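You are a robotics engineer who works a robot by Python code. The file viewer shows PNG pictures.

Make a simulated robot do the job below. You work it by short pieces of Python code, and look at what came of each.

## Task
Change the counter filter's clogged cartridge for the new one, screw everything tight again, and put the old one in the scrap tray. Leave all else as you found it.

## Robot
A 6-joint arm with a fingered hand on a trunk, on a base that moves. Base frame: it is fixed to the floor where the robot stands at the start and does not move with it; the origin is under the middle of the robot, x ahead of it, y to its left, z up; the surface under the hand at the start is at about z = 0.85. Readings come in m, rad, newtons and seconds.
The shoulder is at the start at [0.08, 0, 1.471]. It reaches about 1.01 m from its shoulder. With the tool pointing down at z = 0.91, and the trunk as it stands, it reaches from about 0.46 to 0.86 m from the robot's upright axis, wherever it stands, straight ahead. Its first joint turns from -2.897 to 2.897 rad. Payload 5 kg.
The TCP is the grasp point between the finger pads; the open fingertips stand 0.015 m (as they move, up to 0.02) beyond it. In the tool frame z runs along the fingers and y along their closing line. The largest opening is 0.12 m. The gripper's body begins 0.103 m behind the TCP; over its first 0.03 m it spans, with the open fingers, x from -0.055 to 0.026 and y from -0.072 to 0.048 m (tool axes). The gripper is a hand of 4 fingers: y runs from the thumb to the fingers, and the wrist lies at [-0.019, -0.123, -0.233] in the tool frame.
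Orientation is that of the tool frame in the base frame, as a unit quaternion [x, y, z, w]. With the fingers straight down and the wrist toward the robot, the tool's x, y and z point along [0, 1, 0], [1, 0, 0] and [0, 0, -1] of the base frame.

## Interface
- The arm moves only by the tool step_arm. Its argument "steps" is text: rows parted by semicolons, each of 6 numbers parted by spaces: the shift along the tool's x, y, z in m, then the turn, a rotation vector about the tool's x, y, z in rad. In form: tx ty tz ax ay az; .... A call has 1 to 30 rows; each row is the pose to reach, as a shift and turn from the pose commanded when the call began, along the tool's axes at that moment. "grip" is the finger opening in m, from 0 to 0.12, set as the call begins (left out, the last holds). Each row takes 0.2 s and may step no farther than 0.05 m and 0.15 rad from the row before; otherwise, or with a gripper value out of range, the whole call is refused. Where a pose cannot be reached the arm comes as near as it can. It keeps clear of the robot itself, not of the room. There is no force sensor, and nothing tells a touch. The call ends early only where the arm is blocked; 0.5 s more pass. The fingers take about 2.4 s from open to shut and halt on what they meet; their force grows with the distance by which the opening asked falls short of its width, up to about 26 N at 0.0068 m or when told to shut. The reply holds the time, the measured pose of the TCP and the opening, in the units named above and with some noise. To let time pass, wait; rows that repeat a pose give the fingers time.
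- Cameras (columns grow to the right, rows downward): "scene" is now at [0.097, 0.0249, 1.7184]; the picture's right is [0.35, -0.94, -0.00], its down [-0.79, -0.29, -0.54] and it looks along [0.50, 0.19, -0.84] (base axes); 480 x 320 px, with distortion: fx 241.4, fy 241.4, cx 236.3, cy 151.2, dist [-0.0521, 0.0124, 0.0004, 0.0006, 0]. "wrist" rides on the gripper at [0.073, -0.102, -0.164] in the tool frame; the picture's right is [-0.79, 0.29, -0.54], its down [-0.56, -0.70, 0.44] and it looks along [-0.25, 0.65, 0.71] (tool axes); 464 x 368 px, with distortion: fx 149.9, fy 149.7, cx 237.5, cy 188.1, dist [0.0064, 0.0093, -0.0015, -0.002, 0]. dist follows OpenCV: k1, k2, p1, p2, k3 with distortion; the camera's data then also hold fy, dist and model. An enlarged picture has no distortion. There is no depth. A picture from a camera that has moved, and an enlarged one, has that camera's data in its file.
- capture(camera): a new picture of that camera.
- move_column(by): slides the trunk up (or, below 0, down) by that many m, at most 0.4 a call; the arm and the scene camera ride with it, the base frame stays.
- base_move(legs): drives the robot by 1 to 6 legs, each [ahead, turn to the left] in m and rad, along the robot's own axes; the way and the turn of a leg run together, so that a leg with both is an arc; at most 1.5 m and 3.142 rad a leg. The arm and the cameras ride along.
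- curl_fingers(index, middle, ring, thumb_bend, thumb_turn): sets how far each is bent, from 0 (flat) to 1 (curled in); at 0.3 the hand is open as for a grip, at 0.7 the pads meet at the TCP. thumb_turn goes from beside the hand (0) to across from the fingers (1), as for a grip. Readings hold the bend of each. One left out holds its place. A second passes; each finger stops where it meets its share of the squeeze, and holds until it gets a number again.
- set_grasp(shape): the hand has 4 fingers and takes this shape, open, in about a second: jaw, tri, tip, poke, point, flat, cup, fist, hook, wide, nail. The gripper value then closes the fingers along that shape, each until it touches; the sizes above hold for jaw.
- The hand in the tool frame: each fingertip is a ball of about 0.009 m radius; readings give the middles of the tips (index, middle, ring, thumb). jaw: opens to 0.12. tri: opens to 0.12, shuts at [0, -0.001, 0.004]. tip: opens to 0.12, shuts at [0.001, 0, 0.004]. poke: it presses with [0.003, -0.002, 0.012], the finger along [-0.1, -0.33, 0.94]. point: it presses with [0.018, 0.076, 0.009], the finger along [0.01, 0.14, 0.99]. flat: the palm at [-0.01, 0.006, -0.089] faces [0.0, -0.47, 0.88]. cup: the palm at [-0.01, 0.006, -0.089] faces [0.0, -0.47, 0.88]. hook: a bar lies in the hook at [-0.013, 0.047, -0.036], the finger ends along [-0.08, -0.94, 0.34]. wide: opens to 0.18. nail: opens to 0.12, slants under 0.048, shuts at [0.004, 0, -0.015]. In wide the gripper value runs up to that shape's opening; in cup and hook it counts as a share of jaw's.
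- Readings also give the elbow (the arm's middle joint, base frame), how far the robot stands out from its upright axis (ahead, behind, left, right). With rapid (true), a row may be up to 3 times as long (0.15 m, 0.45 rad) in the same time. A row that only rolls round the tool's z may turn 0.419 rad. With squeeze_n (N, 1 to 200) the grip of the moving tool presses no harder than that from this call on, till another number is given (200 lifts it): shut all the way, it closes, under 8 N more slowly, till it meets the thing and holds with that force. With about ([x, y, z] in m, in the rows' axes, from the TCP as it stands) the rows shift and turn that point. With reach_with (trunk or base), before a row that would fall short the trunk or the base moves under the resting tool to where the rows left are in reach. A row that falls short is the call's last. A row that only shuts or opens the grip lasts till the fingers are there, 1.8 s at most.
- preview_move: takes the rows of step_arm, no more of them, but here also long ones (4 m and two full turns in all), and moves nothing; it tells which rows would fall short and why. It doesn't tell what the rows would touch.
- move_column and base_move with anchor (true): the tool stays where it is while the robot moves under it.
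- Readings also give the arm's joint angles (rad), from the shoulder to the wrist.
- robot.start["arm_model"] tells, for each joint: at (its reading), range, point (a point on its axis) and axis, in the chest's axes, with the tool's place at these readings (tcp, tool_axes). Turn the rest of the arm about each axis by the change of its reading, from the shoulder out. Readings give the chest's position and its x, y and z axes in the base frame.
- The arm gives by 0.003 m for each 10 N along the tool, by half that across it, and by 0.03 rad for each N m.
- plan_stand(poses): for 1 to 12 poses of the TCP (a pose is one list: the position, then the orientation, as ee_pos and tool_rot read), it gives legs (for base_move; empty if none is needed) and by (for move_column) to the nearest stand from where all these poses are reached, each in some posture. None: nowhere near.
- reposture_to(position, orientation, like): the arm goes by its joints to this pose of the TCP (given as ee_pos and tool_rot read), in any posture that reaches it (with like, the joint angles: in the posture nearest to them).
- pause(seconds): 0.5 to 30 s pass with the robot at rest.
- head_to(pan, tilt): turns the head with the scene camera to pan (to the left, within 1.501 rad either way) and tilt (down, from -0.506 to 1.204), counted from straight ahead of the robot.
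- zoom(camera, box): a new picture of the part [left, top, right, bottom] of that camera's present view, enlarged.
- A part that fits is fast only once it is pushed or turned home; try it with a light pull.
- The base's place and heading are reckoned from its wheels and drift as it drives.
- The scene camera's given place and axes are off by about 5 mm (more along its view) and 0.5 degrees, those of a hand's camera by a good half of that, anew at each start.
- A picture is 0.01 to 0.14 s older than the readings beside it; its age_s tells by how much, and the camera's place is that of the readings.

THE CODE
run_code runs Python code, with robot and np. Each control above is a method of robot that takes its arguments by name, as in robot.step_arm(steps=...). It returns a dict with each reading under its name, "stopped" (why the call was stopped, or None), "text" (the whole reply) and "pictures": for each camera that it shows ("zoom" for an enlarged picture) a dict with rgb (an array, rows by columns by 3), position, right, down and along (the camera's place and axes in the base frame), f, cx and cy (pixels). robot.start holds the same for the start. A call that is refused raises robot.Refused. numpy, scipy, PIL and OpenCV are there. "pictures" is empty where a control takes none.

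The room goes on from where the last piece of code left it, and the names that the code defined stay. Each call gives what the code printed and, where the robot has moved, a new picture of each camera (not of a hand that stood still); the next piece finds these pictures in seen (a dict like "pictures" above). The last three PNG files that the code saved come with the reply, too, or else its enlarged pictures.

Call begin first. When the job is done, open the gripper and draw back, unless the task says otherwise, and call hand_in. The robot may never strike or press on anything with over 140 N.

Request:
begin()

```text
The code runs in /workdir/runs/start0.
time_s: 0.0
ee_pos: [0.7113, -0.0705, 1.1129]
tool_rot: [0.707, 0.707, -0.001, 0.0]
opening: 0.1194
shape: jaw
bend: [0.3, 0.3, 0.3, 0.3, 0.97]
fingertips: [[0.0075, 0.0681, 0.0038], [-0.0142, 0.0685, 0.0055], [-0.036, 0.0687, 0.0002], [0.0002, -0.069, 0.0022]]
joint angles: [0.175, 0.539, 0.0, 1.787, 0.105, -1.688, -0.127]
elbow: [0.3193, -0.041, 1.1369]
trunk travel left (down, up): [-0.75, 0.09]
robot x, y, heading: [0.0004, 0.0016, 0.001]
stands out: [0.803, 0.296, 0.338, 0.338]
chest position: [0.0005, -0.0009, 1.4715]
chest axes: [[1.0, 0.0, -0.0001], [0.0, 1.0, 0.0], [0.0001, 0.0, 1.0]]
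head pan, tilt: [0.356, 1.004]
at 0 s; pictures: scene, wrist
```

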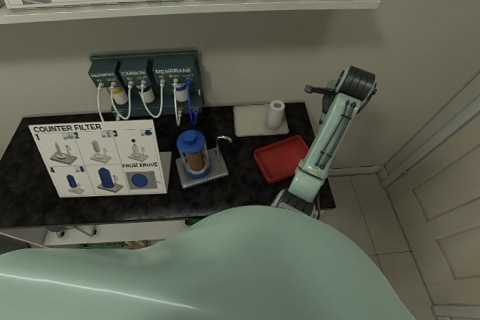

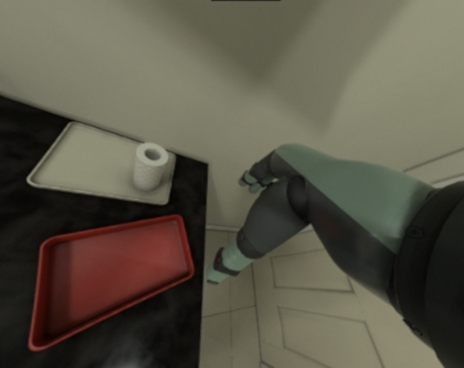

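```python
import numpy as np, json
from PIL import Image
print(robot.start.keys())
print(robot.start['arm_model'])
print(robot.start['text'])
def save(p,name):
    Image.fromarray(np.asarray(p['rgb']).astype(np.uint8)).save(name)
r=robot.zoom(camera='scene',box=[20,110,180,210]); save(r['pictures']['zoom'],'a.png'); print({k:v for k,v in r['pictures']['zoom'].items() if k!='rgb'}, r['pictures']['zoom']['rgb'].shape)
r=robot.zoom(camera='scene',box=[160,115,260,195]); save(r['pictures']['zoom'],'b.png')
r=robot.zoom(camera='scene',box=[80,45,220,135]); save(r['pictures']['zoom'],'c.png')
```

```text
dict_keys(['stopped', 'text', 'time_s', 'ee_pos', 'tool_rot', 'opening', 'shape', 'bend', 'fingertips', 'joint angles', 'elbow', 'trunk travel left (down, up)', 'robot x, y, heading', 'stands out', 'chest position', 'chest axes', 'head pan, tilt', 'pictures', 'arm_model'])
{'at': [0.17436, 0.53948, 0.0, 1.78809, 0.10524, -1.68843, -0.12741], 'range': [[-2.86234, 2.86234], [-1.15192, 2.16421], [0.0, 0.0], [0.03491, 2.56563], [-2.86234, 2.86234], [-2.00713, 2.00713], [-3.00197, 3.00197]], 'point': [[0.0798, 0.0, 0.1051], [0.0799, 0.0, 0.0001], [0.1417, -0.0108, -0.1047], [0.3186, -0.042, -0.3293], [0.4226, -0.0603, -0.2828], [0.5881, -0.0895, -0.124], [0.6302, -0.0895, -0.1799]], 'axis': [[0.0001, 0.0, -1.0], [-0.1735, -0.9848, 0.0], [0.0, 0.0, 0.0], [-0.1735, -0.9848, 0.0], [0.7159, -0.1261, 0.6867], [-0.1015, -0.9919, -0.0764], [0.602, -0.0001, -0.7985]], 'slides': [False, False, False, False, False, False, False], 'tcp': [0.7111, -0.0701, -0.357], 'tool_axes': [[0.0001, 1.0, -0.0001], [1.0, -0.0001, 0.0002], [0.0002, -0.0001, -1.0]]}
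time_s: 0.0
ee_pos: [0.7113, -0.0705, 1.1129]
tool_rot: [0.707, 0.707, -0.001, 0.0]
opening: 0.1194
shape: jaw
bend: [0.3, 0.3, 0.3, 0.3, 0.97]
fingertips: [[0.0075, 0.0681, 0.0038], [-0.0142, 0.0685, 0.0055], [-0.036, 0.0687, 0.0002], [0.0002, -0.069, 0.0022]]
joint angles: [0.175, 0.539, 0.0, 1.787, 0.105, -1.688, -0.127]
elbow: [0.3193, -0.041, 1.1369]
trunk travel left (down, up): [-0.75, 0.09]
robot x, y, heading: [0.0004, 0.0016, 0.001]
stands out: [0.803, 0.296, 0.338, 0.338]
chest position: [0.0005, -0.0009, 1.4715]
chest axes: [[1.0, 0.0, -0.0001], [0.0, 1.0, 0.0], [0.0001, 0.0, 1.0]]
head pan, tilt: [0.356, 1.004]
{'position': array([0.097 , 0.0249, 1.7184]), 'right': array([ 3.488e-01, -9.372e-01, -1.000e-04]), 'down': array([-0.7903, -0.2941, -0.5376]), 'along': array([ 0.5038,  0.1876, -0.8432]), 'f': 687.2, 'cx': 640.8, 'cy': 134.1, 'age_s': 0.038} (320, 480, 3)
at 0 s; pictures: a.png, b.png, c.png
```

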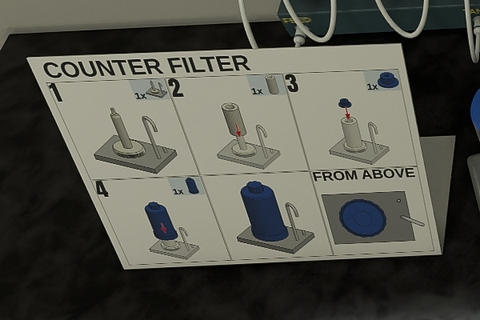

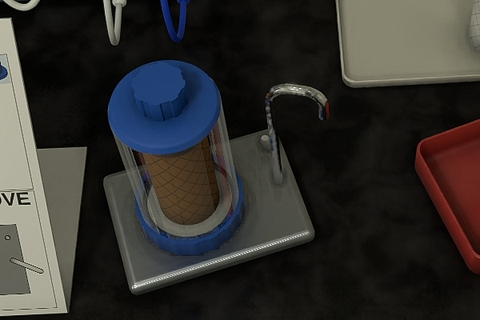

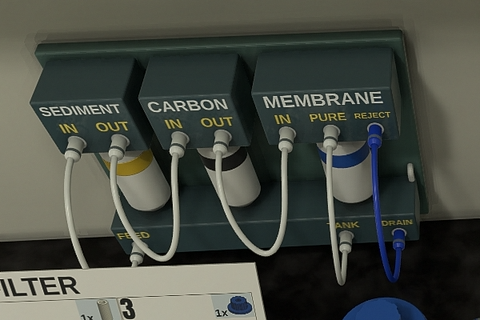

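```python
r=robot.zoom(camera='scene',box=[35,125,110,175]); save(r['pictures']['zoom'],'a.png')
r=robot.zoom(camera='scene',box=[95,125,170,175]); save(r['pictures']['zoom'],'b.png')
r=robot.zoom(camera='scene',box=[48,155,123,205]); save(r['pictures']['zoom'],'c.png')
```

```text
at 0 s; pictures: a.png, b.png, c.png
```

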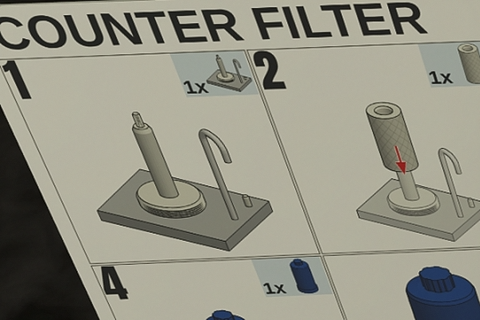

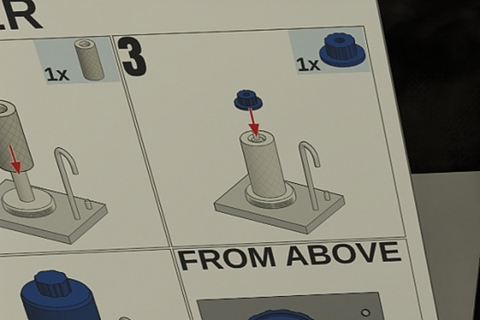

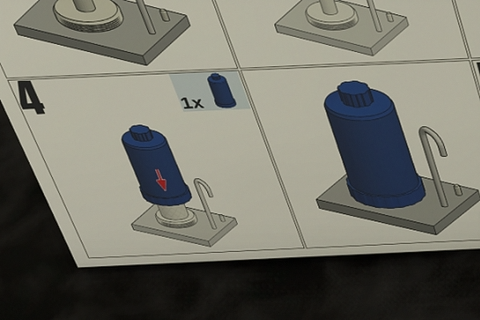

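```python
r=robot.zoom(camera='scene',box=[100,152,175,202]); save(r['pictures']['zoom'],'a.png')
r=robot.zoom(camera='scene',box=[220,90,340,190]); save(r['pictures']['zoom'],'b.png')
r=robot.zoom(camera='wrist',box=[110,130,190,200]); save(r['pictures']['zoom'],'c.png')
```

```text
at 0 s; pictures: a.png, b.png, c.png
```

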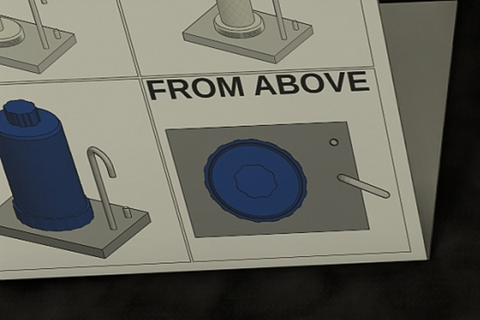

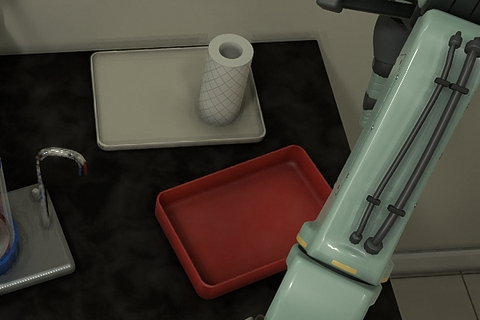

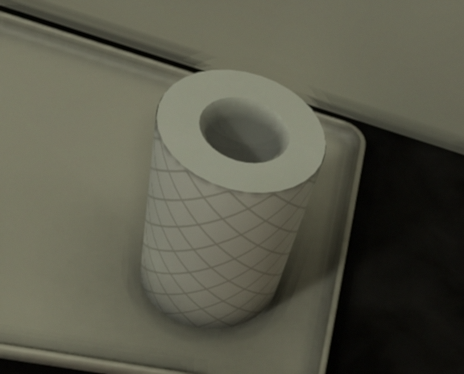

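```python
import cv2, time
from scipy.spatial.transform import Rotation as Rot
np.set_printoptions(precision=4,suppress=True,linewidth=160)
def ray(p,u,v):
    f=p['f']; fy=p.get('fy',f)
    if 'dist' in p and p['dist'] is not None:
        K=np.array([[f,0,p['cx']],[0,fy,p['cy']],[0,0,1.]])
        xy=cv2.undistortPoints(np.array([[[u,v]]],float),K,np.array(p['dist'],float))[0,0]
    else:
        xy=np.array([(u-p['cx'])/f,(v-p['cy'])/fy])
    d=xy[0]*np.array(p['right'])+xy[1]*np.array(p['down'])+np.array(p['along'])
    return np.array(p['position'],float),d/np.linalg.norm(d)
def onz(p,u,v,z):
    o,d=ray(p,u,v); return o+d*(z-o[2])/d[2]
def proj(p,X):
    X=np.atleast_2d(X)-np.array(p['position'])
    c=np.stack([X@np.array(p['right']),X@np.array(p['down']),X@np.array(p['along'])],1)
    f=p['f']; fy=p.get('fy',f)
    K=np.array([[f,0,p['cx']],[0,fy,p['cy']],[0,0,1.]])
    D=np.array(p['dist'],float) if p.get('dist') is not None else np.zeros(5)
    return cv2.projectPoints(c,np.zeros(3),np.zeros(3),K,D)[0][:,0]
def tri(rays):
    A=np.zeros((3,3));b=np.zeros(3)
    for o,d in rays:
        M=np.eye(3)-np.outer(d,d);A+=M;b+=M@o
    X=np.linalg.solve(A,b)
    return X,[np.linalg.norm(np.cross(X-o,d)) for o,d in rays]
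S0=robot.start['pictures']['scene'];W0=robot.start['pictures']['wrist']
print({k:v for k,v in S0.items() if k!='rgb'})
print({k:v for k,v in W0.items() if k!='rgb'})
print('cart top',tri([ray(S0,277.5,103),ray(W0,152,153)]))
print('red corner',tri([ray(S0,254,151),ray(W0,43,241)]))
print('red corner',tri([ray(S0,299,135),ray(W0,181,215)]))
print('white corner',tri([ray(S0,235.5,136),ray(W0,28,182)]))
print('counter corner',tri([ray(S0,305,102),ray(W0,208,163)]))
for n,(u,v) in dict(c1=(305,102),c2=(335,207),c3=(0,228),c4=(23,118),filt=(198,168),pl1=(187,188),pl2=(228,175),pl3=(216,147),pl4=(177,160),card1=(60,198),card2=(167,193),cartb=(274,123),red=(282,158)).items():
    print(n,onz(S0,u,v,0.85))
```

```text
{'position': array([0.097 , 0.0249, 1.7184]), 'right': array([ 0.3488, -0.9372, -0.0001]), 'down': array([-0.7903, -0.2941, -0.5376]), 'along': array([ 0.5038,  0.1876, -0.8432]), 'f': 241.4, 'cx': 236.3, 'cy': 151.2, 'fy': 241.4, 'dist': array([-0.0521,  0.0124,  0.0004,  0.0006,  0.    ]), 'model': 'radial', 'age_s': 0.038}
{'position': array([0.6085, 0.0033, 1.2771]), 'right': array([ 0.2886, -0.7894,  0.5417]), 'down': array([-0.7007, -0.5599, -0.4424]), 'along': array([ 0.6525, -0.2518, -0.7147]), 'f': 149.9, 'cx': 237.5, 'cy': 188.1, 'fy': 149.7, 'dist': array([ 0.0064,  0.0093, -0.0015, -0.002 ,  0.    ]), 'model': 'radial', 'age_s': 0.028}
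cart top (array([0.8227, 0.1106, 0.9773]), [np.float64(0.0014957042672316169), np.float64(0.0014957042672313725)])
red corner (array([0.6226, 0.1423, 0.8821]), [np.float64(0.0008309320865280555), np.float64(0.0008309320865281316)])
red corner (array([ 0.7797, -0.0167,  0.8683]), [np.float64(0.002831317392145752), np.float64(0.0028313173921457667)])
white corner (array([0.6975, 0.2534, 0.8409]), [np.float64(0.0018905656714454993), np.float64(0.0018905656714455633)])
counter corner (array([ 1.1233, -0.0007,  0.7368]), [np.float64(0.0017988285852943698), np.float64(0.0017988285852943344)])
c1 [1.0042 0.0008 0.85  ]
c2 [ 0.5123 -0.2155  0.85  ]
c3 [-0.0022  0.9179  0.85  ]
c4 [0.4333 1.2605 0.85  ]
filt [0.4848 0.3366 0.85  ]
pl1 [0.3892 0.339  0.85  ]
pl2 [0.498  0.2098 0.85  ]
pl3 [0.6055 0.3077 0.85  ]
pl4 [0.4884 0.4354 0.85  ]
card1 [0.174  0.7865 0.85  ]
card2 [0.343  0.4023 0.85  ]
cartb [0.8214 0.1088 0.85  ]
red [0.651  0.0265 0.85  ]
at 0 s; pictures: none, as the robot has not moved
```

```python
AM=robot.start['arm_model']
q0=np.array(AM['at']);PT=np.array(AM['point']);AX=np.array(AM['axis']);RG=np.array(AM['range'])
T0p=np.array(AM['tcp']);T0R=np.array(AM['tool_axes']).T
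def fk(q,full=False):
    R=np.eye(3);t=np.zeros(3);pts=[]
    for i in range(7):
        pts.append(R@PT[i]+t)
        if i==2: continue
        Ri=Rot.from_rotvec(AX[i]/np.linalg.norm(AX[i])*(q[i]-q0[i])).as_matrix()
        t=t+R@(PT[i]-Ri@PT[i]);R=R@Ri
    if full: return R@T0p+t,R@T0R,np.array(pts)
    return R@T0p+t,R@T0R
from scipy.optimize import least_squares
IDX=[0,1,3,4,5,6]
def ik(p,R,qi,chest=np.array([0,0,1.4715]),hd=0.0):
    Rc=Rot.from_euler('z',hd).as_matrix()
    pc=Rc.T@(np.array(p)-chest);Rt=Rc.T@R
    def f(x):
        q=np.zeros(7);q[IDX]=x
        pp,RR=fk(q)
        return np.r_[pp-pc,0.3*Rot.from_matrix(RR@Rt.T).as_rotvec()]
    x0=np.clip(np.array(qi)[IDX],RG[IDX,0]+1e-4,RG[IDX,1]-1e-4)
    s=least_squares(f,x0,bounds=(RG[IDX,0],RG[IDX,1]))
    q=np.zeros(7);q[IDX]=s.x
    return q,np.linalg.norm(s.fun)
def Rdown(yaw):
    # yaw: heading of the tool's y axis (thumb->fingers) in the base frame
    y=np.array([np.cos(yaw),np.sin(yaw),0]);z=np.array([0,0,-1.]);return np.stack([np.cross(y,z),y,z],1)
print(Rdown(0))
F=np.array([0.485,0.337])
for ch in (1.4715,1.56):
  for z in (1.0,1.2):
    print('chest',ch,'z',z)
    for sg in (1,-1):
        q=q0.copy();q[0]=-0.6
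        for a in range(0,200,20):
            q,e=ik([*F,z],Rdown(0.6+sg*np.radians(a)),q,chest=np.array([0,0,ch]))
            print(sg*a,q.round(2),round(e,4))
            if e>0.01:break
r=robot.head_to(pan=0.4,tilt=0.55)
```

```text
[[-0.  1.  0.]
 [ 1.  0.  0.]
 [ 0.  0. -1.]]
chest 1.4715 z 1.0
0 [-0.67  0.15  0.    2.01 -0.04 -1.52  0.06] 0.0
20 [-0.57  0.18  0.    1.97  0.22 -1.54 -0.31] 0.0
40 [-0.5   0.24  0.    1.88  0.45 -1.64 -0.66] 0.0
60 [-0.46  0.33  0.    1.75  0.61 -1.77 -0.97] 0.0
80 [-0.46  0.43  0.    1.59  0.69 -1.91 -1.26] 0.0
100 [-0.48  0.53  0.    1.41  0.71 -2.01 -1.57] 0.0143
0 [-0.67  0.15  0.    2.01 -0.04 -1.52  0.06] 0.0
-20 [-0.78  0.16  0.    2.   -0.31 -1.58  0.43] 0.0
-40 [-0.87  0.22  0.    1.92 -0.52 -1.71  0.77] 0.0
-60 [-0.92  0.3   0.    1.8  -0.66 -1.87  1.08] 0.0
-80 [-0.93  0.38  0.    1.65 -0.73 -2.01  1.39] 0.0091
-100 [-0.91  0.45  0.    1.46 -0.7  -2.01  1.73] 0.0552
chest 1.4715 z 1.2
0 [-0.67  0.47  0.    2.23 -0.05 -2.01  0.04] 0.0189
0 [-0.67  0.47  0.    2.23 -0.05 -2.01  0.04] 0.0189
chest 1.56 z 1.0
0 [-0.67  0.08  0.    1.83 -0.05 -1.26  0.07] 0.0
20 [-0.57  0.11  0.    1.79  0.23 -1.3  -0.37] 0.0
40 [-0.5   0.18  0.    1.7   0.45 -1.41 -0.76] 0.0
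60 [-0.46  0.27  0.    1.57  0.59 -1.57 -1.1 ] 0.0
80 [-0.46  0.38  0.    1.41  0.65 -1.73 -1.41] 0.0
100 [-0.48  0.49  0.    1.23  0.65 -1.87 -1.72] 0.0
120 [-0.52  0.6   0.    1.04  0.57 -1.98 -2.03] 0.0
140 [-0.58  0.74  0.    0.77  0.43 -2.01 -2.38] 0.01
0 [-0.67  0.08  0.    1.83 -0.05 -1.26  0.07] 0.0
-20 [-0.78  0.09  0.    1.81 -0.32 -1.34  0.51] 0.0
-40 [-0.87  0.15  0.    1.74 -0.52 -1.49  0.9 ] 0.0
-60 [-0.92  0.24  0.    1.62 -0.63 -1.68  1.23] 0.0
-80 [-0.93  0.34  0.    1.47 -0.67 -1.86  1.55] 0.0
-100 [-0.92  0.45  0.    1.29 -0.62 -2.01  1.87] 0.0
-120 [-0.88  0.62  0.    0.96 -0.5  -2.01  2.25] 0.0277
chest 1.56 z 1.2
0 [-0.67  0.32  0.    2.17 -0.05 -1.85  0.05] 0.0
20 [-0.57  0.35  0.    2.13  0.23 -1.85 -0.24] 0.0
40 [-0.5   0.4   0.    2.03  0.47 -1.91 -0.52] 0.0
60 [-0.46  0.47  0.    1.9   0.66 -2.   -0.79] 0.0
80 [-0.46  0.52  0.    1.74  0.78 -2.01 -1.08] 0.0327
0 [-0.67  0.32  0.    2.17 -0.05 -1.85  0.05] 0.0
-20 [-0.78  0.33  0.    2.15 -0.33 -1.89  0.33] 0.0
-40 [-0.87  0.38  0.    2.07 -0.57 -1.98  0.61] 0.0
-60 [-0.92  0.4   0.    1.95 -0.74 -2.01  0.9 ] 0.0243
at 1 s; pictures: scene, wrist
```

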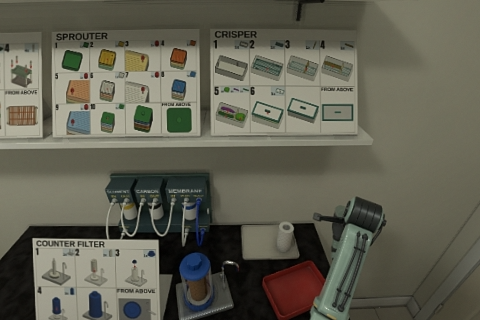

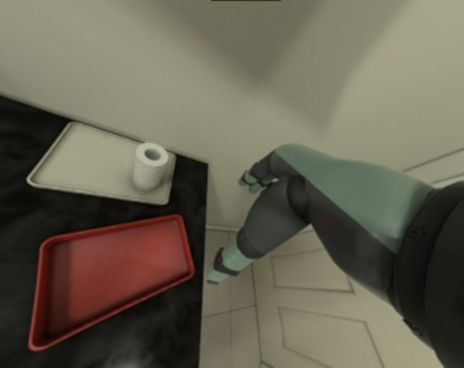

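```python
S1=seen['scene']
nW=np.array([0.911,0.412,0]);dW=0.915
def onplane(p,u,v,n,d0):
    o,d=ray(p,u,v);return o+d*(d0-n@o)/(n@d)
b=onplane(S1,358,122,nW,dW);print('shelf back',b)
for uv in [(373,140),(0,140)]:
    X=onz(S1,*uv,b[2]);print(X,nW@X)
PIC={}
def keep(name,r,cam='zoom',sv=None):
    p=dict(r['pictures'][cam]);p['ee']=np.array(r['ee_pos']) if 'ee_pos' in r else None;p['quat']=np.array(r['tool_rot']) if 'tool_rot' in r else None
    PIC[name]=p
    if sv: save(p,sv)
    return p
r=robot.head_to(pan=0.55,tilt=0.95)
S2=r['pictures'].get('scene');print(r['text'])
r=robot.move_column(by=0.09);print(r['text'])
r=robot.capture(camera='scene');S3=keep('S3',r,'scene');print(r.keys())
print(proj(S3,[[0.485,0.337,0.85],[0.485,0.337,1.03]]))
c=proj(S3,[[0.485,0.337,0.94]])[0]
r=robot.zoom(camera='scene',box=[c[0]-45,c[1]-30,c[0]+45,c[1]+30]);keep('Z3',r,sv='a.png');print(r.keys())
```

```text
shelf back [ 1.0324 -0.062   1.3889]
[ 0.9017 -0.1057  1.3889] 0.7779137491445186
[0.4279 1.0179 1.3889] 0.8091502313535371
time_s: 2.6
ee_pos: [0.7113, -0.0705, 1.1129]
tool_rot: [0.707, 0.707, -0.001, 0.0]
opening: 0.1194
shape: jaw
bend: [0.3, 0.3, 0.3, 0.3, 0.97]
fingertips: [[0.0075, 0.0681, 0.0038], [-0.0142, 0.0685, 0.0055], [-0.036, 0.0687, 0.0002], [0.0002, -0.069, 0.0022]]
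joint angles: [0.175, 0.539, 0.0, 1.787, 0.105, -1.688, -0.127]
elbow: [0.3193, -0.041, 1.1369]
trunk travel left (down, up): [-0.75, 0.09]
robot x, y, heading: [0.0004, 0.0016, 0.001]
stands out: [0.803, 0.296, 0.338, 0.338]
chest position: [0.0005, -0.0009, 1.4715]
chest axes: [[1.0, 0.0, -0.0001], [0.0, 1.0, 0.0], [0.0001, 0.0, 1.0]]
head pan, tilt: [0.55, 0.949]
time_s: 4.2
ee_pos: [0.7111, -0.0692, 1.2032]
tool_rot: [0.707, 0.707, -0.001, 0.0]
opening: 0.1198
shape: jaw
bend: [0.3, 0.3, 0.3, 0.3, 0.97]
fingertips: [[0.0075, 0.0681, 0.0038], [-0.0142, 0.0685, 0.0055], [-0.036, 0.0687, 0.0002], [0.0002, -0.069, 0.0022]]
joint angles: [0.175, 0.539, 0.0, 1.787, 0.105, -1.688, -0.127]
elbow: [0.3185, -0.0436, 1.2317]
trunk travel left (down, up): [-0.84, 0.0]
robot x, y, heading: [0.0004, 0.0016, 0.001]
stands out: [0.804, 0.296, 0.338, 0.338]
chest position: [0.0001, -0.0008, 1.5599]
chest axes: [[1.0, 0.0, -0.0002], [0.0, 1.0, 0.0], [0.0002, 0.0, 1.0]]
head pan, tilt: [0.55, 0.949]
dict_keys(['stopped', 'text', 'taken', 'pictures'])
[[225.0455 187.6977]
 [223.2309 166.0957]]
dict_keys(['stopped', 'text', '5.31 times; it has an f, cx and cy of its own', 'pictures'])
at 4 s; pictures: scene, wrist, a.png
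```

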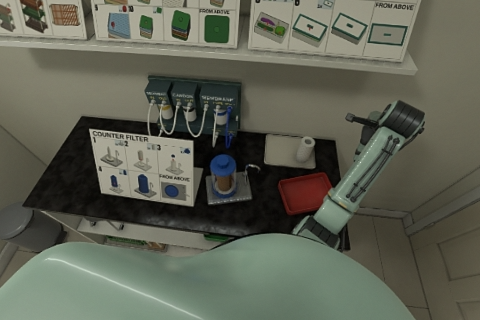

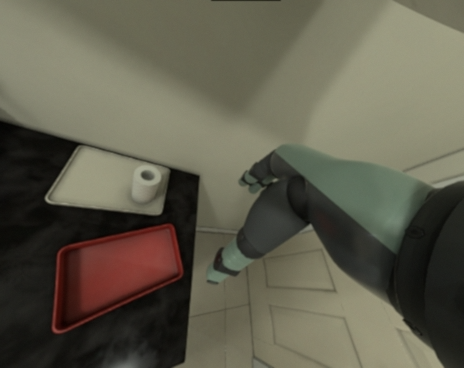

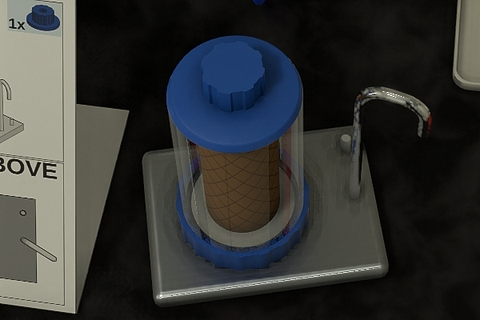

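```python
class St: pass
C=St()
def pose_of(r): return np.array(r['ee_pos'],float),Rot.from_quat(r['tool_rot']).as_matrix()
def yaw_of(R): return np.arctan2(R[1,1],R[0,1])
def brief(r,tag=''):
    p,R=pose_of(r)
    e=Rot.from_matrix(R@C.R.T).as_rotvec()
    print(tag,'t',r['time_s'],'pos',p,'dpos(mm)',((p-C.p)*1000).round(1),'yaw',round(np.degrees(yaw_of(R)),1),'drot(deg)',np.degrees(e).round(1),'open',r['opening'],'stopped',r['stopped'])
def sync(r):
    C.p,C.R=pose_of(r)
LAST=[None]
def send(poses,grip=None,quiet=False,**kw):
    # poses: list of (p,R) in the base frame, at most 30
    rows=[]
    for p,R in poses:
        t=C.R.T@(np.array(p)-C.p);a=Rot.from_matrix(C.R.T@R).as_rotvec()
        rows.append(' '.join('%.5f'%x for x in np.r_[t,a]))
    if grip is not None: kw['grip']=grip
    r=robot.step_arm(steps='; '.join(rows),**kw)
    C.p,C.R=np.array(poses[-1][0],float),np.array(poses[-1][1])
    LAST[0]=r
    if not quiet or r['stopped']: brief(r)
    if r['stopped']: print(r['text'])
    return r
def goto(p=None,R=None,grip=None,ds=0.025,da=0.09,hold=0,quiet=False,**kw):
    p=C.p.copy() if p is None else np.array(p,float);R=C.R.copy() if R is None else R
    rv=Rot.from_matrix(C.R.T@R).as_rotvec()
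    n=int(max(1,np.ceil(np.linalg.norm(p-C.p)/ds),np.ceil(np.linalg.norm(rv)/da)))
    P=[(C.p+(p-C.p)*k/n,C.R@Rot.from_rotvec(rv*k/n).as_matrix()) for k in range(1,n+1)]+[(p,R)]*hold
    for i in range(0,len(P),30):
        r=send(P[i:i+30],grip=grip if i==0 else None,quiet=quiet,**kw)
        if r['stopped']: break
    return r
def zoomat(name,cam,X,half,sv=None,base=None):
    if base is None: base=robot.capture(camera=cam)['pictures'][cam]
    c=proj(base,X)[0];H,W=base['rgb'].shape[:2];hy=half*H/W
    c[0]=np.clip(c[0],half,W-half);c[1]=np.clip(c[1],hy,H-hy)
    r=robot.zoom(camera=cam,box=[float(c[0]-half),float(c[1]-hy),float(c[0]+half),float(c[1]+hy)])
    p=keep(name,r,sv=sv)
    if LAST[0] is not None: p['ee'],p['R']=pose_of(LAST[0])
    p['cam']=cam
    return p
r=robot.pause(seconds=0.5);sync(r);C.R=Rdown(0.0);print(C.p)
r=goto([0.50,0.30,1.2],Rdown(0.6))
print(r['text'])
F=np.array([0.485,0.337])
zoomat('W1','wrist',[*F,0.97],50,'a.png')
```

```text
[ 0.7109 -0.0692  1.2037]
 t 8.9 pos [0.4999 0.2982 1.1997] dpos(mm) [-0.1 -1.8 -0.3] yaw 34.2 drot(deg) [-0.1 -0.2 -0.2] open 0.1198 stopped None
time_s: 8.9
ee_pos: [0.4999, 0.2982, 1.1997]
tool_rot: [0.468, 0.884, 0.0, 0.002]
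opening: 0.1198
shape: jaw
bend: [0.3, 0.3, 0.3, 0.3, 0.97]
fingertips: [[0.0075, 0.0681, 0.0038], [-0.0142, 0.0685, 0.0055], [-0.036, 0.0687, 0.0002], [0.0002, -0.069, 0.0022]]
joint angles: [-0.576, 0.302, 0.0, 2.199, 0.01, -1.854, -0.017]
elbow: [0.2117, 0.0852, 1.184]
joints allow a turn about the tool's z of: [0.698, -0.873]
trunk travel left (down, up): [-0.84, 0.0]
robot x, y, heading: [0.0004, 0.0016, 0.001]
stands out: [0.596, 0.296, 0.356, 0.338]
chest position: [-0.0, -0.0007, 1.5599]
chest axes: [[1.0, 0.0, -0.0002], [0.0, 1.0, 0.0], [0.0002, 0.0, 1.0]]
head pan, tilt: [0.55, 0.949]
at 9 s; pictures: scene, wrist, a.png
```

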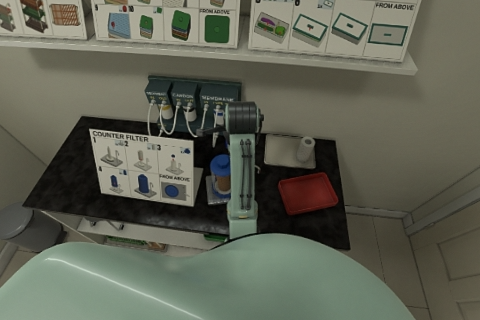

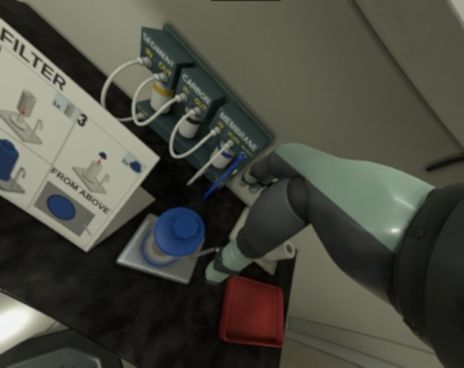

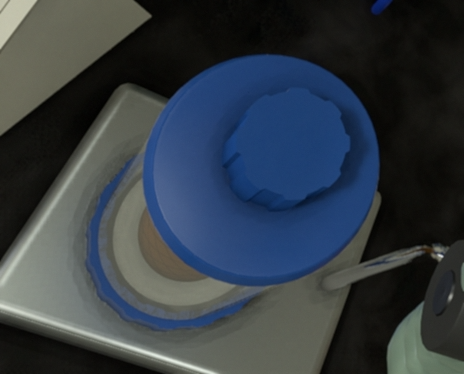

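```python
print({k:v for k,v in PIC['W1'].items() if k!='rgb'})
K,e=tri([ray(PIC['W1'],288,143),ray(PIC['Z3'],232,66)]);print(K,e)
F=K[:2].copy()
for i,(a,sv) in enumerate([(-55,'a.png'),(0,'b.png'),(60,'c.png')]):
    r=goto([*F,K[2]+0.075],Rdown(0.6+np.radians(a)),hold=1)
    print(r['joint angles'],r.get("joints allow a turn about the tool's z of"))
    zoomat('K%d'%i,'wrist',K-[0,0,0.02],45,sv)
```

```text
{'position': array([0.3744, 0.3024, 1.3629]), 'right': array([ 0.6807, -0.4878,  0.5466]), 'down': array([-0.2618, -0.8588, -0.4403]), 'along': array([ 0.6842,  0.1566, -0.7123]), 'f': 703.2, 'cx': 534.5, 'cy': -36.4, 'age_s': 0.033, 'ee': array([0.4999, 0.2982, 1.1997]), 'quat': None, 'R': array([[-0.5622,  0.827 ,  0.0035],
       [ 0.827 ,  0.5622, -0.0019],
       [-0.0035,  0.0019, -1.    ]]), 'cam': 'wrist'}
[0.4781 0.3323 1.0841] [np.float64(0.00020719479891990612), np.float64(0.00020719479891997142)]
 t 11.4 pos [0.479  0.3316 1.1592] dpos(mm) [ 0.9 -0.7  0.1] yaw -20.8 drot(deg) [ 0.   0.  -0.2] open 0.1198 stopped None
[-0.911, 0.347, 0.0, 1.967, -0.681, -1.993, 0.881] [0.0, -2.094]
 t 14.1 pos [0.4785 0.3311 1.1592] dpos(mm) [ 0.4 -1.2  0.1] yaw 34.2 drot(deg) [-0.3  0.  -0.2] open 0.1198 stopped None
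[-0.677, 0.234, 0.0, 2.145, -0.051, -1.738, 0.052] [0.873, -1.222]
 t 16.9 pos [0.4791 0.3316 1.1591] dpos(mm) [ 1.  -0.7  0. ] yaw 94.5 drot(deg) [ 0.  -0.2  0.1] open 0.1198 stopped None
[-0.459, 0.396, 0.0, 1.885, 0.635, -1.929, -0.853] [1.92, -0.175]
at 17 s; pictures: scene, wrist, a.png, b.png, c.png
```

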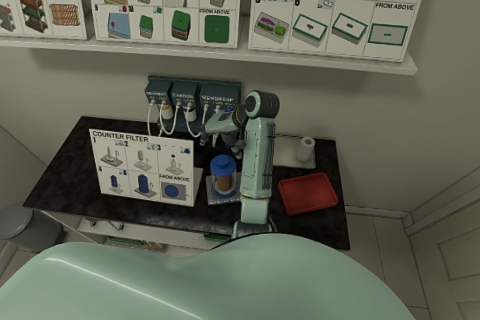

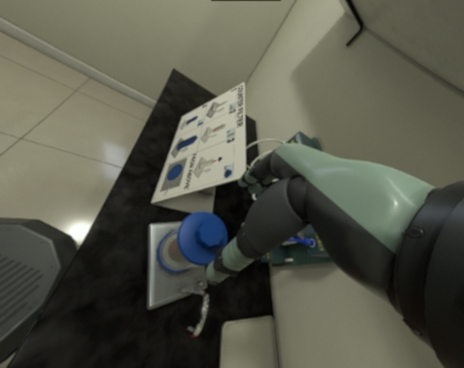

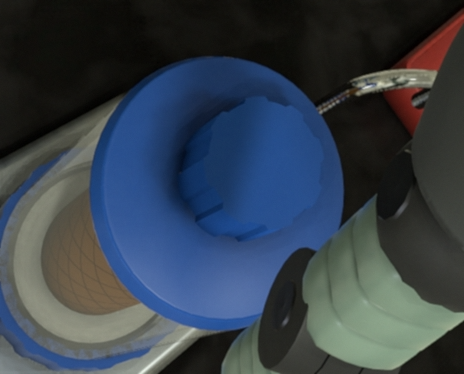

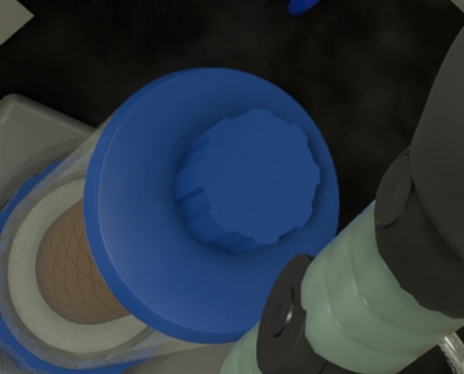

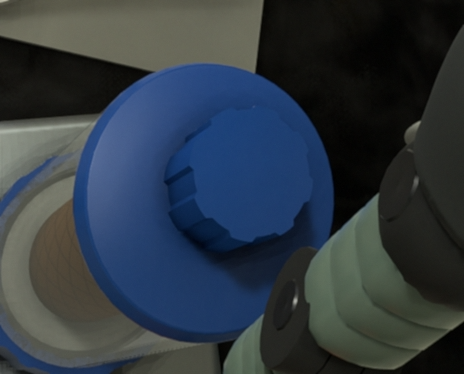

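```python
def rays_of(p,uv):
    uv=np.asarray(uv,float)
    d=((uv[:,0]-p['cx'])/p['f'])[:,None]*p['right']+((uv[:,1]-p['cy'])/p['f'])[:,None]*p['down']+p['along']
    return np.array(p['position']),d/np.linalg.norm(d,axis=1)[:,None]
def bluemask(p):
    a=cv2.GaussianBlur(np.asarray(p['rgb']).astype(np.float32),(0,0),0.8)
    return (a[...,2]-a[...,0]>28)&(a[...,2]>1.6*a[...,0])
def outline(p,seed,mask=None):
    m=(bluemask(p) if mask is None else mask).astype(np.uint8)
    m=cv2.morphologyEx(m,cv2.MORPH_CLOSE,np.ones((3,3),np.uint8))
    cs,_=cv2.findContours(m,cv2.RETR_EXTERNAL,cv2.CHAIN_APPROX_NONE)
    best=max(cs,key=lambda c:cv2.pointPolygonTest(c,(float(seed[0]),float(seed[1])),True))
    return best[:,0].astype(float)
def cyl_res(o,d,c,R,z1,z2):
    # signed horizontal distance of rays from a vertical cylinder piece
    P1=o[:2]+d[:,:2]*((z1-o[2])/d[:,2])[:,None]-c;P2=o[:2]+d[:,:2]*((z2-o[2])/d[:,2])[:,None]-c
    D=P2-P1;t=np.clip(-(P1*D).sum(1)/np.maximum((D*D).sum(1),1e-12),0,1)
    return np.linalg.norm(P1+t[:,None]*D,axis=1)-R
names=['W1','K0','K1','K2']
OL={n:outline(PIC[n],proj(PIC[n],K)[0])[::3] for n in names+['Z3']}
def fitcap(names,x0):
    RR=[rays_of(PIC[n],OL[n]) for n in names]
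    f=lambda x:np.concatenate([cyl_res(o,d,x[:2],x[2],x[3],x[3]-x[4]) for o,d in RR])
    s=least_squares(f,x0,loss='soft_l1',f_scale=0.001)
    s=least_squares(f,s.x,loss='cauchy',f_scale=0.0004)
    return s.x,np.median(abs(s.fun))
x0=[*F,0.047,1.06,0.006]
print(fitcap(names,x0));print(fitcap(names[1:],x0));print(fitcap(names+['Z3'],x0))
kt={'K0':(259,163),'K1':(260,177),'K2':(252,174),'W1':(288,143)}
print(tri([ray(PIC[n],*uv) for n,uv in kt.items()]))
for i in range(5):
    r=robot.pause(seconds=0.5);print(r['ee_pos'],r['tool_rot'],r['joint angles'])
for i in range(3):
    p=robot.capture(camera='wrist')['pictures']['wrist'];print(p['position'],p['along'],p['right'])
```

```text
(array([0.478 , 0.3313, 0.0473, 1.0576, 0.0031]), np.float64(0.0010910169144755233))
(array([0.4775, 0.3313, 0.0475, 1.0574, 0.0005]), np.float64(0.0014096282572694588))
(array([0.4781, 0.3313, 0.0472, 1.0577, 0.0043]), np.float64(0.0012218857532675237))
(array([0.4789, 0.3315, 1.0845]), [np.float64(0.002567416164315939), np.float64(0.0009579723695062444), np.float64(0.0018645145521685165), np.float64(0.0009176543564255893)])
[0.4789, 0.3314, 1.1592] [-0.037, 0.999, -0.001, 0.003] [-0.459, 0.396, 0.0, 1.887, 0.635, -1.929, -0.85]
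[0.4788, 0.3314, 1.1592] [-0.037, 0.999, -0.001, 0.003] [-0.459, 0.396, 0.0, 1.887, 0.635, -1.929, -0.85]
[0.4788, 0.3314, 1.1593] [-0.037, 0.999, -0.001, 0.003] [-0.459, 0.396, 0.0, 1.887, 0.635, -1.929, -0.85]
[0.4788, 0.3314, 1.1593] [-0.037, 0.999, -0.001, 0.003] [-0.459, 0.396, 0.0, 1.887, 0.635, -1.929, -0.85]
[0.4788, 0.3314, 1.1593] [-0.037, 0.999, -0.001, 0.003] [-0.459, 0.396, 0.0, 1.887, 0.635, -1.929, -0.85]
[0.4129 0.225  1.3224] [ 0.205   0.668  -0.7154] [0.7632 0.3487 0.5441]
[0.4129 0.225  1.3224] [ 0.205   0.668  -0.7154] [0.7632 0.3487 0.5441]
[0.4129 0.225  1.3224] [ 0.205   0.668  -0.7154] [0.7632 0.3487 0.5441]
at 19 s; pictures: scene, wrist
```

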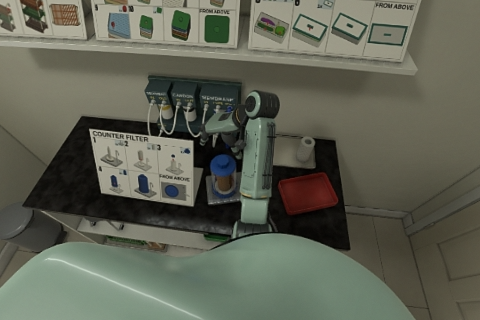

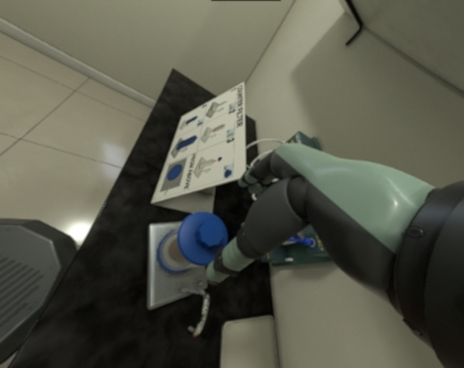

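```python
def corr(p,m):
    # m: rotation vector and shift in the camera's own axes
    q=dict(p);B=np.stack([p['right'],p['down'],p['along']],1);B2=B@Rot.from_rotvec(m[:3]).as_matrix()
    q['right'],q['down'],q['along']=B2.T;q['position']=np.array(p['position'])+B@m[3:6];return q
def f(x):
    out=[]
    for n in names:
        o,d=rays_of(corr(PIC[n],x[5:]),OL[n]);out.append(cyl_res(o,d,x[:2],x[2],x[3],x[3]-x[4]))
    return np.r_[np.concatenate(out),x[5:8]/0.005*0.0005,x[8:]/0.003*0.0005]
s=least_squares(f,np.r_[x0,np.zeros(6)],loss='soft_l1',f_scale=0.001,x_scale=0.001)
s=least_squares(f,s.x,loss='cauchy',f_scale=0.0005,x_scale=0.001);print(s.x,np.median(abs(s.fun)))
def circ(c,R,z,n=72):
    t=np.linspace(0,2*np.pi,n);return np.stack([c[0]+R*np.cos(t),c[1]+R*np.sin(t),np.full(n,z)],1)
def overlay(p,curves,pts=None,sc=2):
    im=cv2.resize(np.asarray(p['rgb']).astype(np.uint8),None,fx=sc,fy=sc,interpolation=cv2.INTER_CUBIC)
    for cv_ in curves:
        uv=(proj(p,cv_)+0.5)*sc-0.5
        for u in uv: cv2.circle(im,(int(round(u[0])),int(round(u[1]))),1,(255,255,0),-1)
    if pts is not None:
        for u in pts: cv2.circle(im,(int((u[0]+.5)*sc),int((u[1]+.5)*sc)),1,(255,0,0),-1)
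    return im
x=s.x
ims=[overlay(corr(PIC[n],x[5:]),[circ(x[:2],x[2],x[3]),circ(x[:2],0.022,1.084)],OL[n],1) for n in names]
Image.fromarray(np.vstack([np.hstack(ims[:2]),np.hstack(ims[2:])])).save('a.png')
```

```text
[ 0.4781  0.3289  0.0474  1.0676 -0.     -0.0472 -0.0287  0.0341  0.0191 -0.0132 -0.0043] 0.00033463007682818513
at 19 s; pictures: a.png
```

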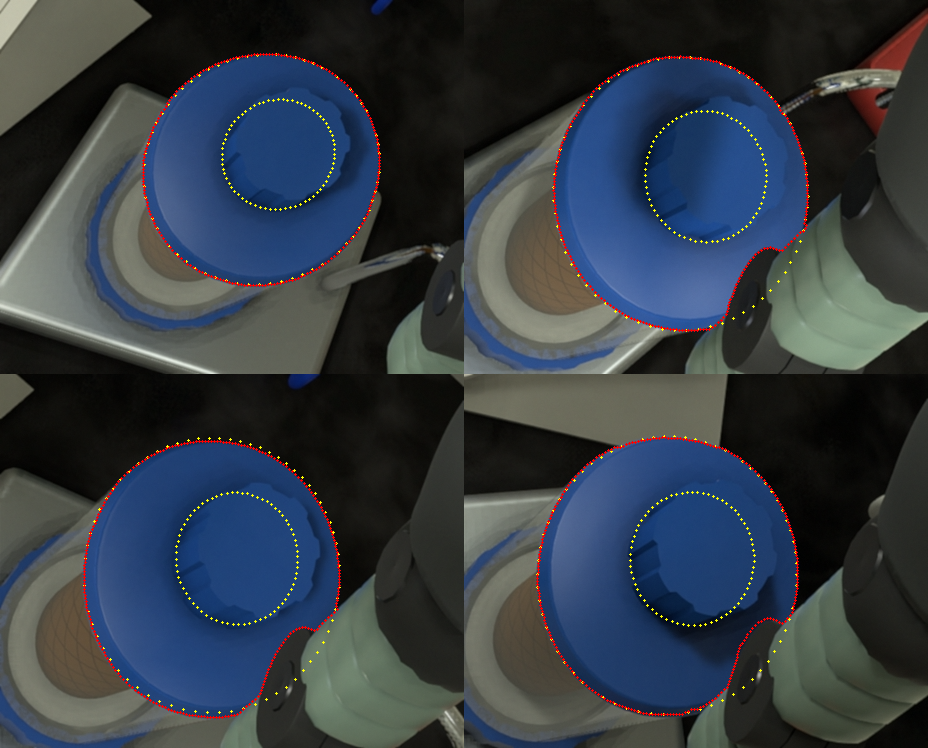

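```python
zoomat('K3','wrist',K-[0,0,0.02],45);OL['K3']=outline(PIC['K3'],proj(PIC['K3'],K)[0])[::3]
for n in ['W1','K0','K1','K2','K3','Z3']:
    o,d=rays_of(PIC[n],OL[n])
    g=lambda x:cyl_res(o,d,x[:2],x[2],1.060,1.055)
    s=least_squares(g,[*F,0.047],loss='soft_l1',f_scale=0.001);s=least_squares(g,s.x,loss='cauchy',f_scale=0.0003)
    p=PIC[n];print(n,s.x,np.median(abs(s.fun)).round(5),p['position'],p['along'],p['cx'],p['cy'],p['f'],p['age_s'])
    if n!='Z3':
        B=np.stack([p['right'],p['down'],p['along']],1);print('   cam in tool',p['R'].T@(p['position']-p['ee']),(p['R'].T@B)[:,2],(p['R'].T@B)[:,0])
```

```text
W1 [0.4786 0.3312 0.0467] 0.00018 [0.3744 0.3024 1.3629] [ 0.6842  0.1566 -0.7123] 534.5 -36.4 703.2 0.033
   cam in tool [ 0.0734 -0.1011 -0.1637] [-0.2526  0.6526  0.7144] [-0.788   0.2898 -0.5433]
K0 [0.4812 0.3314 0.0466] 0.00021 [0.4092 0.4366 1.323 ] [ 0.5225 -0.4649 -0.7147] 383.3 -57.4 775.0 0.026
   cam in tool [ 0.0734 -0.1025 -0.1638] [-0.2493  0.6534  0.7147] [-0.7891  0.2908 -0.5412]
K1 [0.477  0.3315 0.0466] 0.0002 [0.3522 0.3362 1.3231] [ 0.6798  0.1541 -0.717 ] 381.7 -51.1 775.0 0.036
   cam in tool [ 0.0745 -0.1021 -0.1639] [-0.2515  0.6509  0.7162] [-0.7895  0.29   -0.5409]
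K2 [0.4751 0.3305 0.0468] 0.00019 [0.4114 0.2262 1.3238] [ 0.2048  0.6692 -0.7143] 385.4 -57.9 775.0 0.029
   cam in tool [ 0.0751 -0.0998 -0.165 ] [-0.2535  0.6513  0.7152] [-0.7893  0.2881 -0.5421]
K3 [0.4763 0.3283 0.0464] 0.00048 [0.4129 0.225  1.3224] [ 0.205   0.668  -0.7154] 384.5 -50.8 775.8 0.039
   cam in tool [ 0.0737 -0.1011 -0.1636] [-0.2536  0.6501  0.7163] [-0.7902  0.2881 -0.541 ]
Z3 [0.4744 0.3301 0.0464] 0.00025 [0.0941 0.039  1.8118] [ 0.4959  0.3038 -0.8135] 304.9 18.5 1280.7 0.024
at 19 s; pictures: 043_zoom.png
```

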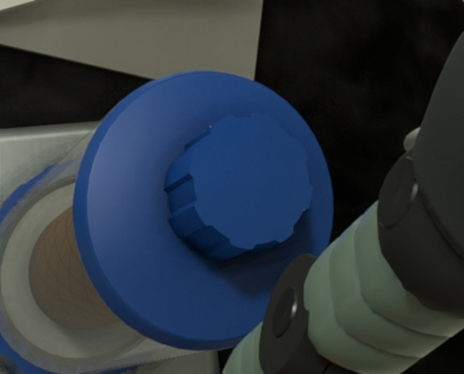

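```python
F=np.array([0.478,0.331]);K=np.array([*F,1.084])
def snap(name,X,half,sv=None):
    p=zoomat(name,'wrist',X,half,sv);p['Cp']=C.p.copy();p['CR']=C.R.copy();return p
names2=[]
views=[(70,0,0,1.125),(35,0,0,1.125),(0,0,0,1.125),(-35,0,0,1.125),(-65,0,0,1.125),(-40,-0.04,-0.03,1.16),(-20,-0.05,0.03,1.13),(0,-0.05,-0.02,1.2),(20,0.03,-0.03,1.2),(50,-0.02,-0.06,1.15),(60,0.03,-0.04,1.13),(0,0.02,-0.05,1.13)]
for i,(a,dx,dy,z) in enumerate(views):
    R=Rdown(0.6+np.radians(a))
    off=np.array([dx,dy,0])
    r=goto(np.array([*F,z])+off,R,hold=2)
    n='L%d'%i;snap(n,K-[0,0,0.02],55);names2.append(n)
    OL[n]=outline(PIC[n],proj(PIC[n],K-[0,0,0.01])[0])[::3]
ims=[cv2.resize(overlay(PIC[n],[],OL[n],1),None,fx=0.5,fy=0.5) for n in names2]
Image.fromarray(np.vstack([np.hstack(ims[i:i+4]) for i in (0,4,8)])).save('a.png')
```

```text
 t 20.4 pos [0.477  0.3299 1.1247] dpos(mm) [-1.  -1.1 -0.3] yaw 104.4 drot(deg) [-0.1 -0.1 -0. ] open 0.1198 stopped None
 t 22.2 pos [0.4767 0.331  1.1253] dpos(mm) [-1.3  0.   0.3] yaw 69.4 drot(deg) [0.  0.1 0. ] open 0.1198 stopped None
 t 24.1 pos [0.4797 0.3313 1.1244] dpos(mm) [ 1.7  0.3 -0.6] yaw 34.5 drot(deg) [0.2 0.  0.1] open 0.1198 stopped None
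 t 26.1 pos [0.4794 0.3304 1.1242] dpos(mm) [ 1.4 -0.6 -0.8] yaw -0.6 drot(deg) [ 0.2 -0.2 -0. ] open 0.1198 stopped None
 t 27.8 pos [0.4797 0.3308 1.1243] dpos(mm) [ 1.7 -0.2 -0.7] yaw -30.4 drot(deg) [ 0.2 -0.1  0.2] open 0.1198 stopped None
 t 29.4 pos [0.4388 0.3021 1.1589] dpos(mm) [ 0.8  1.1 -1.1] yaw -5.7 drot(deg) [-0.  -0.2 -0.1] open 0.1198 stopped None
 t 30.7 pos [0.4289 0.3609 1.1293] dpos(mm) [ 0.9 -0.1 -0.7] yaw 14.5 drot(deg) [-0.3  0.   0.2] open 0.1198 stopped None
 t 32.2 pos [0.4292 0.3092 1.2009] dpos(mm) [ 1.2 -1.8  0.9] yaw 34.3 drot(deg) [-0.1  0.1 -0.1] open 0.1198 stopped None
 t 33.9 pos [0.5088 0.2992 1.2   ] dpos(mm) [ 0.8 -1.8  0. ] yaw 54.3 drot(deg) [-0.1 -0.1 -0.1] open 0.1198 stopped None
 t 35.5 pos [0.4579 0.271  1.1496] dpos(mm) [-0.1  0.  -0.4] yaw 84.6 drot(deg) [-0.1  0.   0.2] open 0.1198 stopped None
 t 36.6 pos [0.5078 0.2905 1.1293] dpos(mm) [-0.2 -0.5 -0.7] yaw 94.4 drot(deg) [-0.2  0.1 -0. ] open 0.1198 stopped None
 t 39.5 pos [0.4979 0.2811 1.1301] dpos(mm) [-0.1  0.1  0.1] yaw 34.5 drot(deg) [0.  0.3 0.1] open 0.1198 stopped None
at 40 s; pictures: scene, wrist, a.png
```

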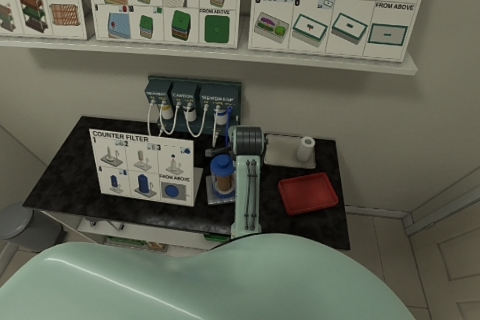

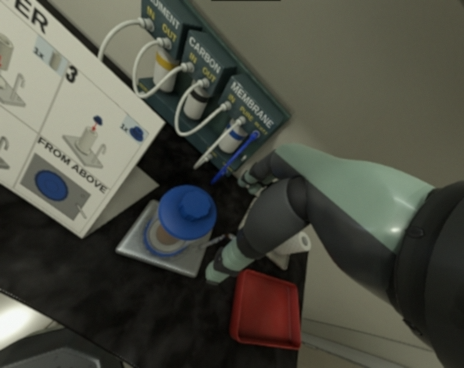

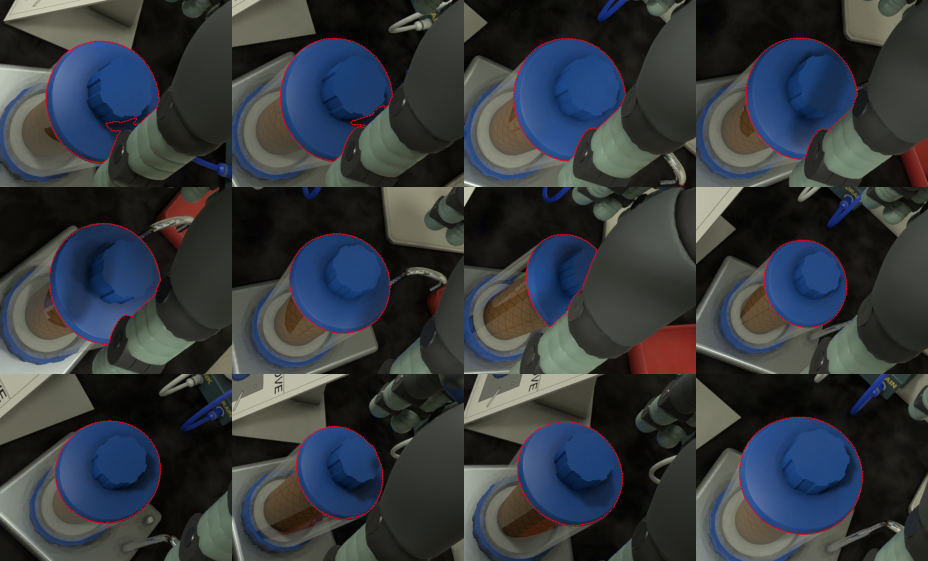

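```python
alln=names+names2
ts=[];Bs=[]
for n in alln:
    p=PIC[n];B=np.stack([p['right'],p['down'],p['along']],1);ts.append(p['R'].T@(p['position']-p['ee']));Bs.append(p['R'].T@B)
camT=np.mean(ts,0);camB=Rot.from_matrix(np.array(Bs)).mean().as_matrix();print(camT,np.std(ts,0),camB)
def recam(p,src,m=np.zeros(6)):
    q=dict(p)
    if src!='rep':
        e,R=(p['ee'],p['R']) if src=='ee' else (p['Cp'],p['CR'])
        q['right'],q['down'],q['along']=(R@camB).T;q['position']=e+R@camT
    return corr(q,m)
use=[n for n in names2 if n!='L6']
for src in ('rep','ee','cmd'):
    def f(x):
        out=[]
        for n in use:
            o,d=rays_of(recam(PIC[n],src,x[5:]),OL[n][::3]);out.append(cyl_res(o,d,x[:2],x[2],x[3],x[3]-x[4]))
        return np.r_[np.concatenate(out),x[5:8]/0.005*0.0008,x[8:]/0.003*0.0008]
    def f2(x):
        r=f(x);a=r[:-6];c=0.001
        return np.r_[np.sign(a)*c*np.sqrt(np.log1p((a/c)**2))*0.2,r[-6:]]
    s=least_squares(f2,np.r_[x0,np.zeros(6)],x_scale=0.001);x=s.x
    print(src,x,np.median(abs(f(x))))
    cs=[]
    for n in use:
        o,d=rays_of(recam(PIC[n],src,x[5:]),OL[n])
        g=lambda y:cyl_res(o,d,y,x[2],x[3],x[3]-x[4])
        s=least_squares(g,x[:2],loss='cauchy',f_scale=0.0005);cs.append((s.x-x[:2])*1000)
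    print(np.array(cs).T.round(1),np.std(cs,0))
    globals()['X_'+src]=x
```

```text
[ 0.0737 -0.1019 -0.1638] [0.001  0.0013 0.0007] [[-0.7893 -0.5602 -0.2514]
 [ 0.2889 -0.7001  0.653 ]
 [-0.5418  0.4428  0.7144]]
rep [ 0.4792  0.3296  0.0469  1.0576  0.0039 -0.0028 -0.0006 -0.001   0.0019  0.0014  0.0006] 0.00044166073715684595
[[-0.1 -0.1  0.1 -0.3  0.1  0.4  0.   0.1  0.2  0.1 -1.1]
 [-0.9  0.6 -0.2 -0.2 -0.1  0.2  0.   0.2 -0.   0.5 -1. ]] [0.3852 0.4889]
ee [ 0.4793  0.3281  0.0477  1.0533  0.004  -0.0025 -0.0015  0.0019  0.0015  0.0035 -0.0011] 0.0005241662834018571
[[-0.3 -1.   0.9  0.5 -0.1 -0.5  0.8  0.5 -0.2 -0.3 -0.3]
 [-0.3  0.1  0.4 -0.2  0.2  0.7 -1.1 -0.2  0.3  0.4 -0.3]] [0.5671 0.4663]
cmd [ 0.4783  0.3292  0.0474  1.0541  0.0057 -0.0037  0.0001 -0.0028 -0.0001  0.0022 -0.0014] 0.00043270542745471596
[[ 0.3  0.2 -0.2  0.3 -0.  -0.3 -0.3 -0.4  0.1 -0.1  0.3]
 [-0.3 -0.7  0.   0.2 -0.1 -0.4  0.7  1.2 -0.2  0.3 -0.6]] [0.242  0.5471]
at 40 s; pictures: none, as the robot has not moved
```

```python
MC=X_rep[5:].copy();F=np.array([0.4787,0.3293])
CH=np.array([0,-0.0007,1.56])
for rr in (0.5,0.58,0.64,0.70,0.76,0.82):
    q=np.array([0,0.3,0,2.1,0,-1.8,0.]);zm=None
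    for z in np.arange(1.1,1.45,0.005):
        q,e=ik([rr,0,z],Rdown(0),q,CH)
        if e>5e-4:break
        zm=z
    print(rr,round(zm,3),q.round(2))
p=corr(PIC['L11'],MC)
Image.fromarray(overlay(p,[circ(F,0.0469,1.0576),circ(F,0.0225,1.082),circ(F,0.0225,1.0576),circ(F,0.052,0.885)])).save('a.png')
p=corr(PIC['L5'],MC)
Image.fromarray(overlay(p,[circ(F,0.0469,1.0576),circ(F,0.0225,1.082),circ(F,0.0225,1.0576),circ(F,0.052,0.885)])).save('b.png')
# top view of the counter from the scene picture S3
def topview(p,z,x0,x1,y0,y1,res=0.001):
    xs=np.arange(x1,x0,-res);ys=np.arange(y1,y0,-res)
    G=np.stack(list(np.meshgrid(xs,ys,indexing='ij'))+[np.full((len(xs),len(ys)),z)],-1)
    uv=proj(p,G.reshape(-1,3)).reshape(len(xs),len(ys),2).astype(np.float32)
    im=cv2.remap(np.asarray(p['rgb']).astype(np.uint8),uv[...,0],uv[...,1],cv2.INTER_CUBIC)
    im=(255*(im/255.)**0.6).astype(np.uint8)
    st=0.1 if x1-x0>0.35 else 0.02
    for x in np.arange(np.ceil(x0/st)*st,x1,st):
        i=int((x1-x)/res);cv2.line(im,(0,i),(im.shape[1],i),(0,255,255),1);cv2.putText(im,'%.2f'%x,(2,i-2),0,0.4,(255,255,0))
    for y in np.arange(np.ceil(y0/st)*st,y1,st):
        j=int((y1-y)/res);cv2.line(im,(j,0),(j,im.shape[0]),(0,255,255),1);cv2.putText(im,'%.2f'%y,(j+2,12),0,0.4,(255,255,0))
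    return im
Image.fromarray(topview(S3,0.85,0.2,1.05,-0.3,0.8,0.00125)).save('c.png')
```

```text
0.5 1.21 [ 0.06  0.16  0.    2.49  0.04 -2.01 -0.03]
0.58 1.24 [ 0.05  0.37  0.    2.28  0.03 -2.01 -0.03]
0.64 1.28 [ 0.04  0.55  0.    2.11  0.03 -2.01 -0.02]
0.7 1.335 [ 0.04  0.75  0.    1.91  0.03 -2.01 -0.02]
0.76 1.42 [ 0.03  1.01  0.    1.65  0.02 -2.01 -0.02]
0.82 1.445 [ 0.03  1.14  0.    1.37  0.02 -1.87 -0.02]
at 40 s; pictures: a.png, b.png, c.png
```

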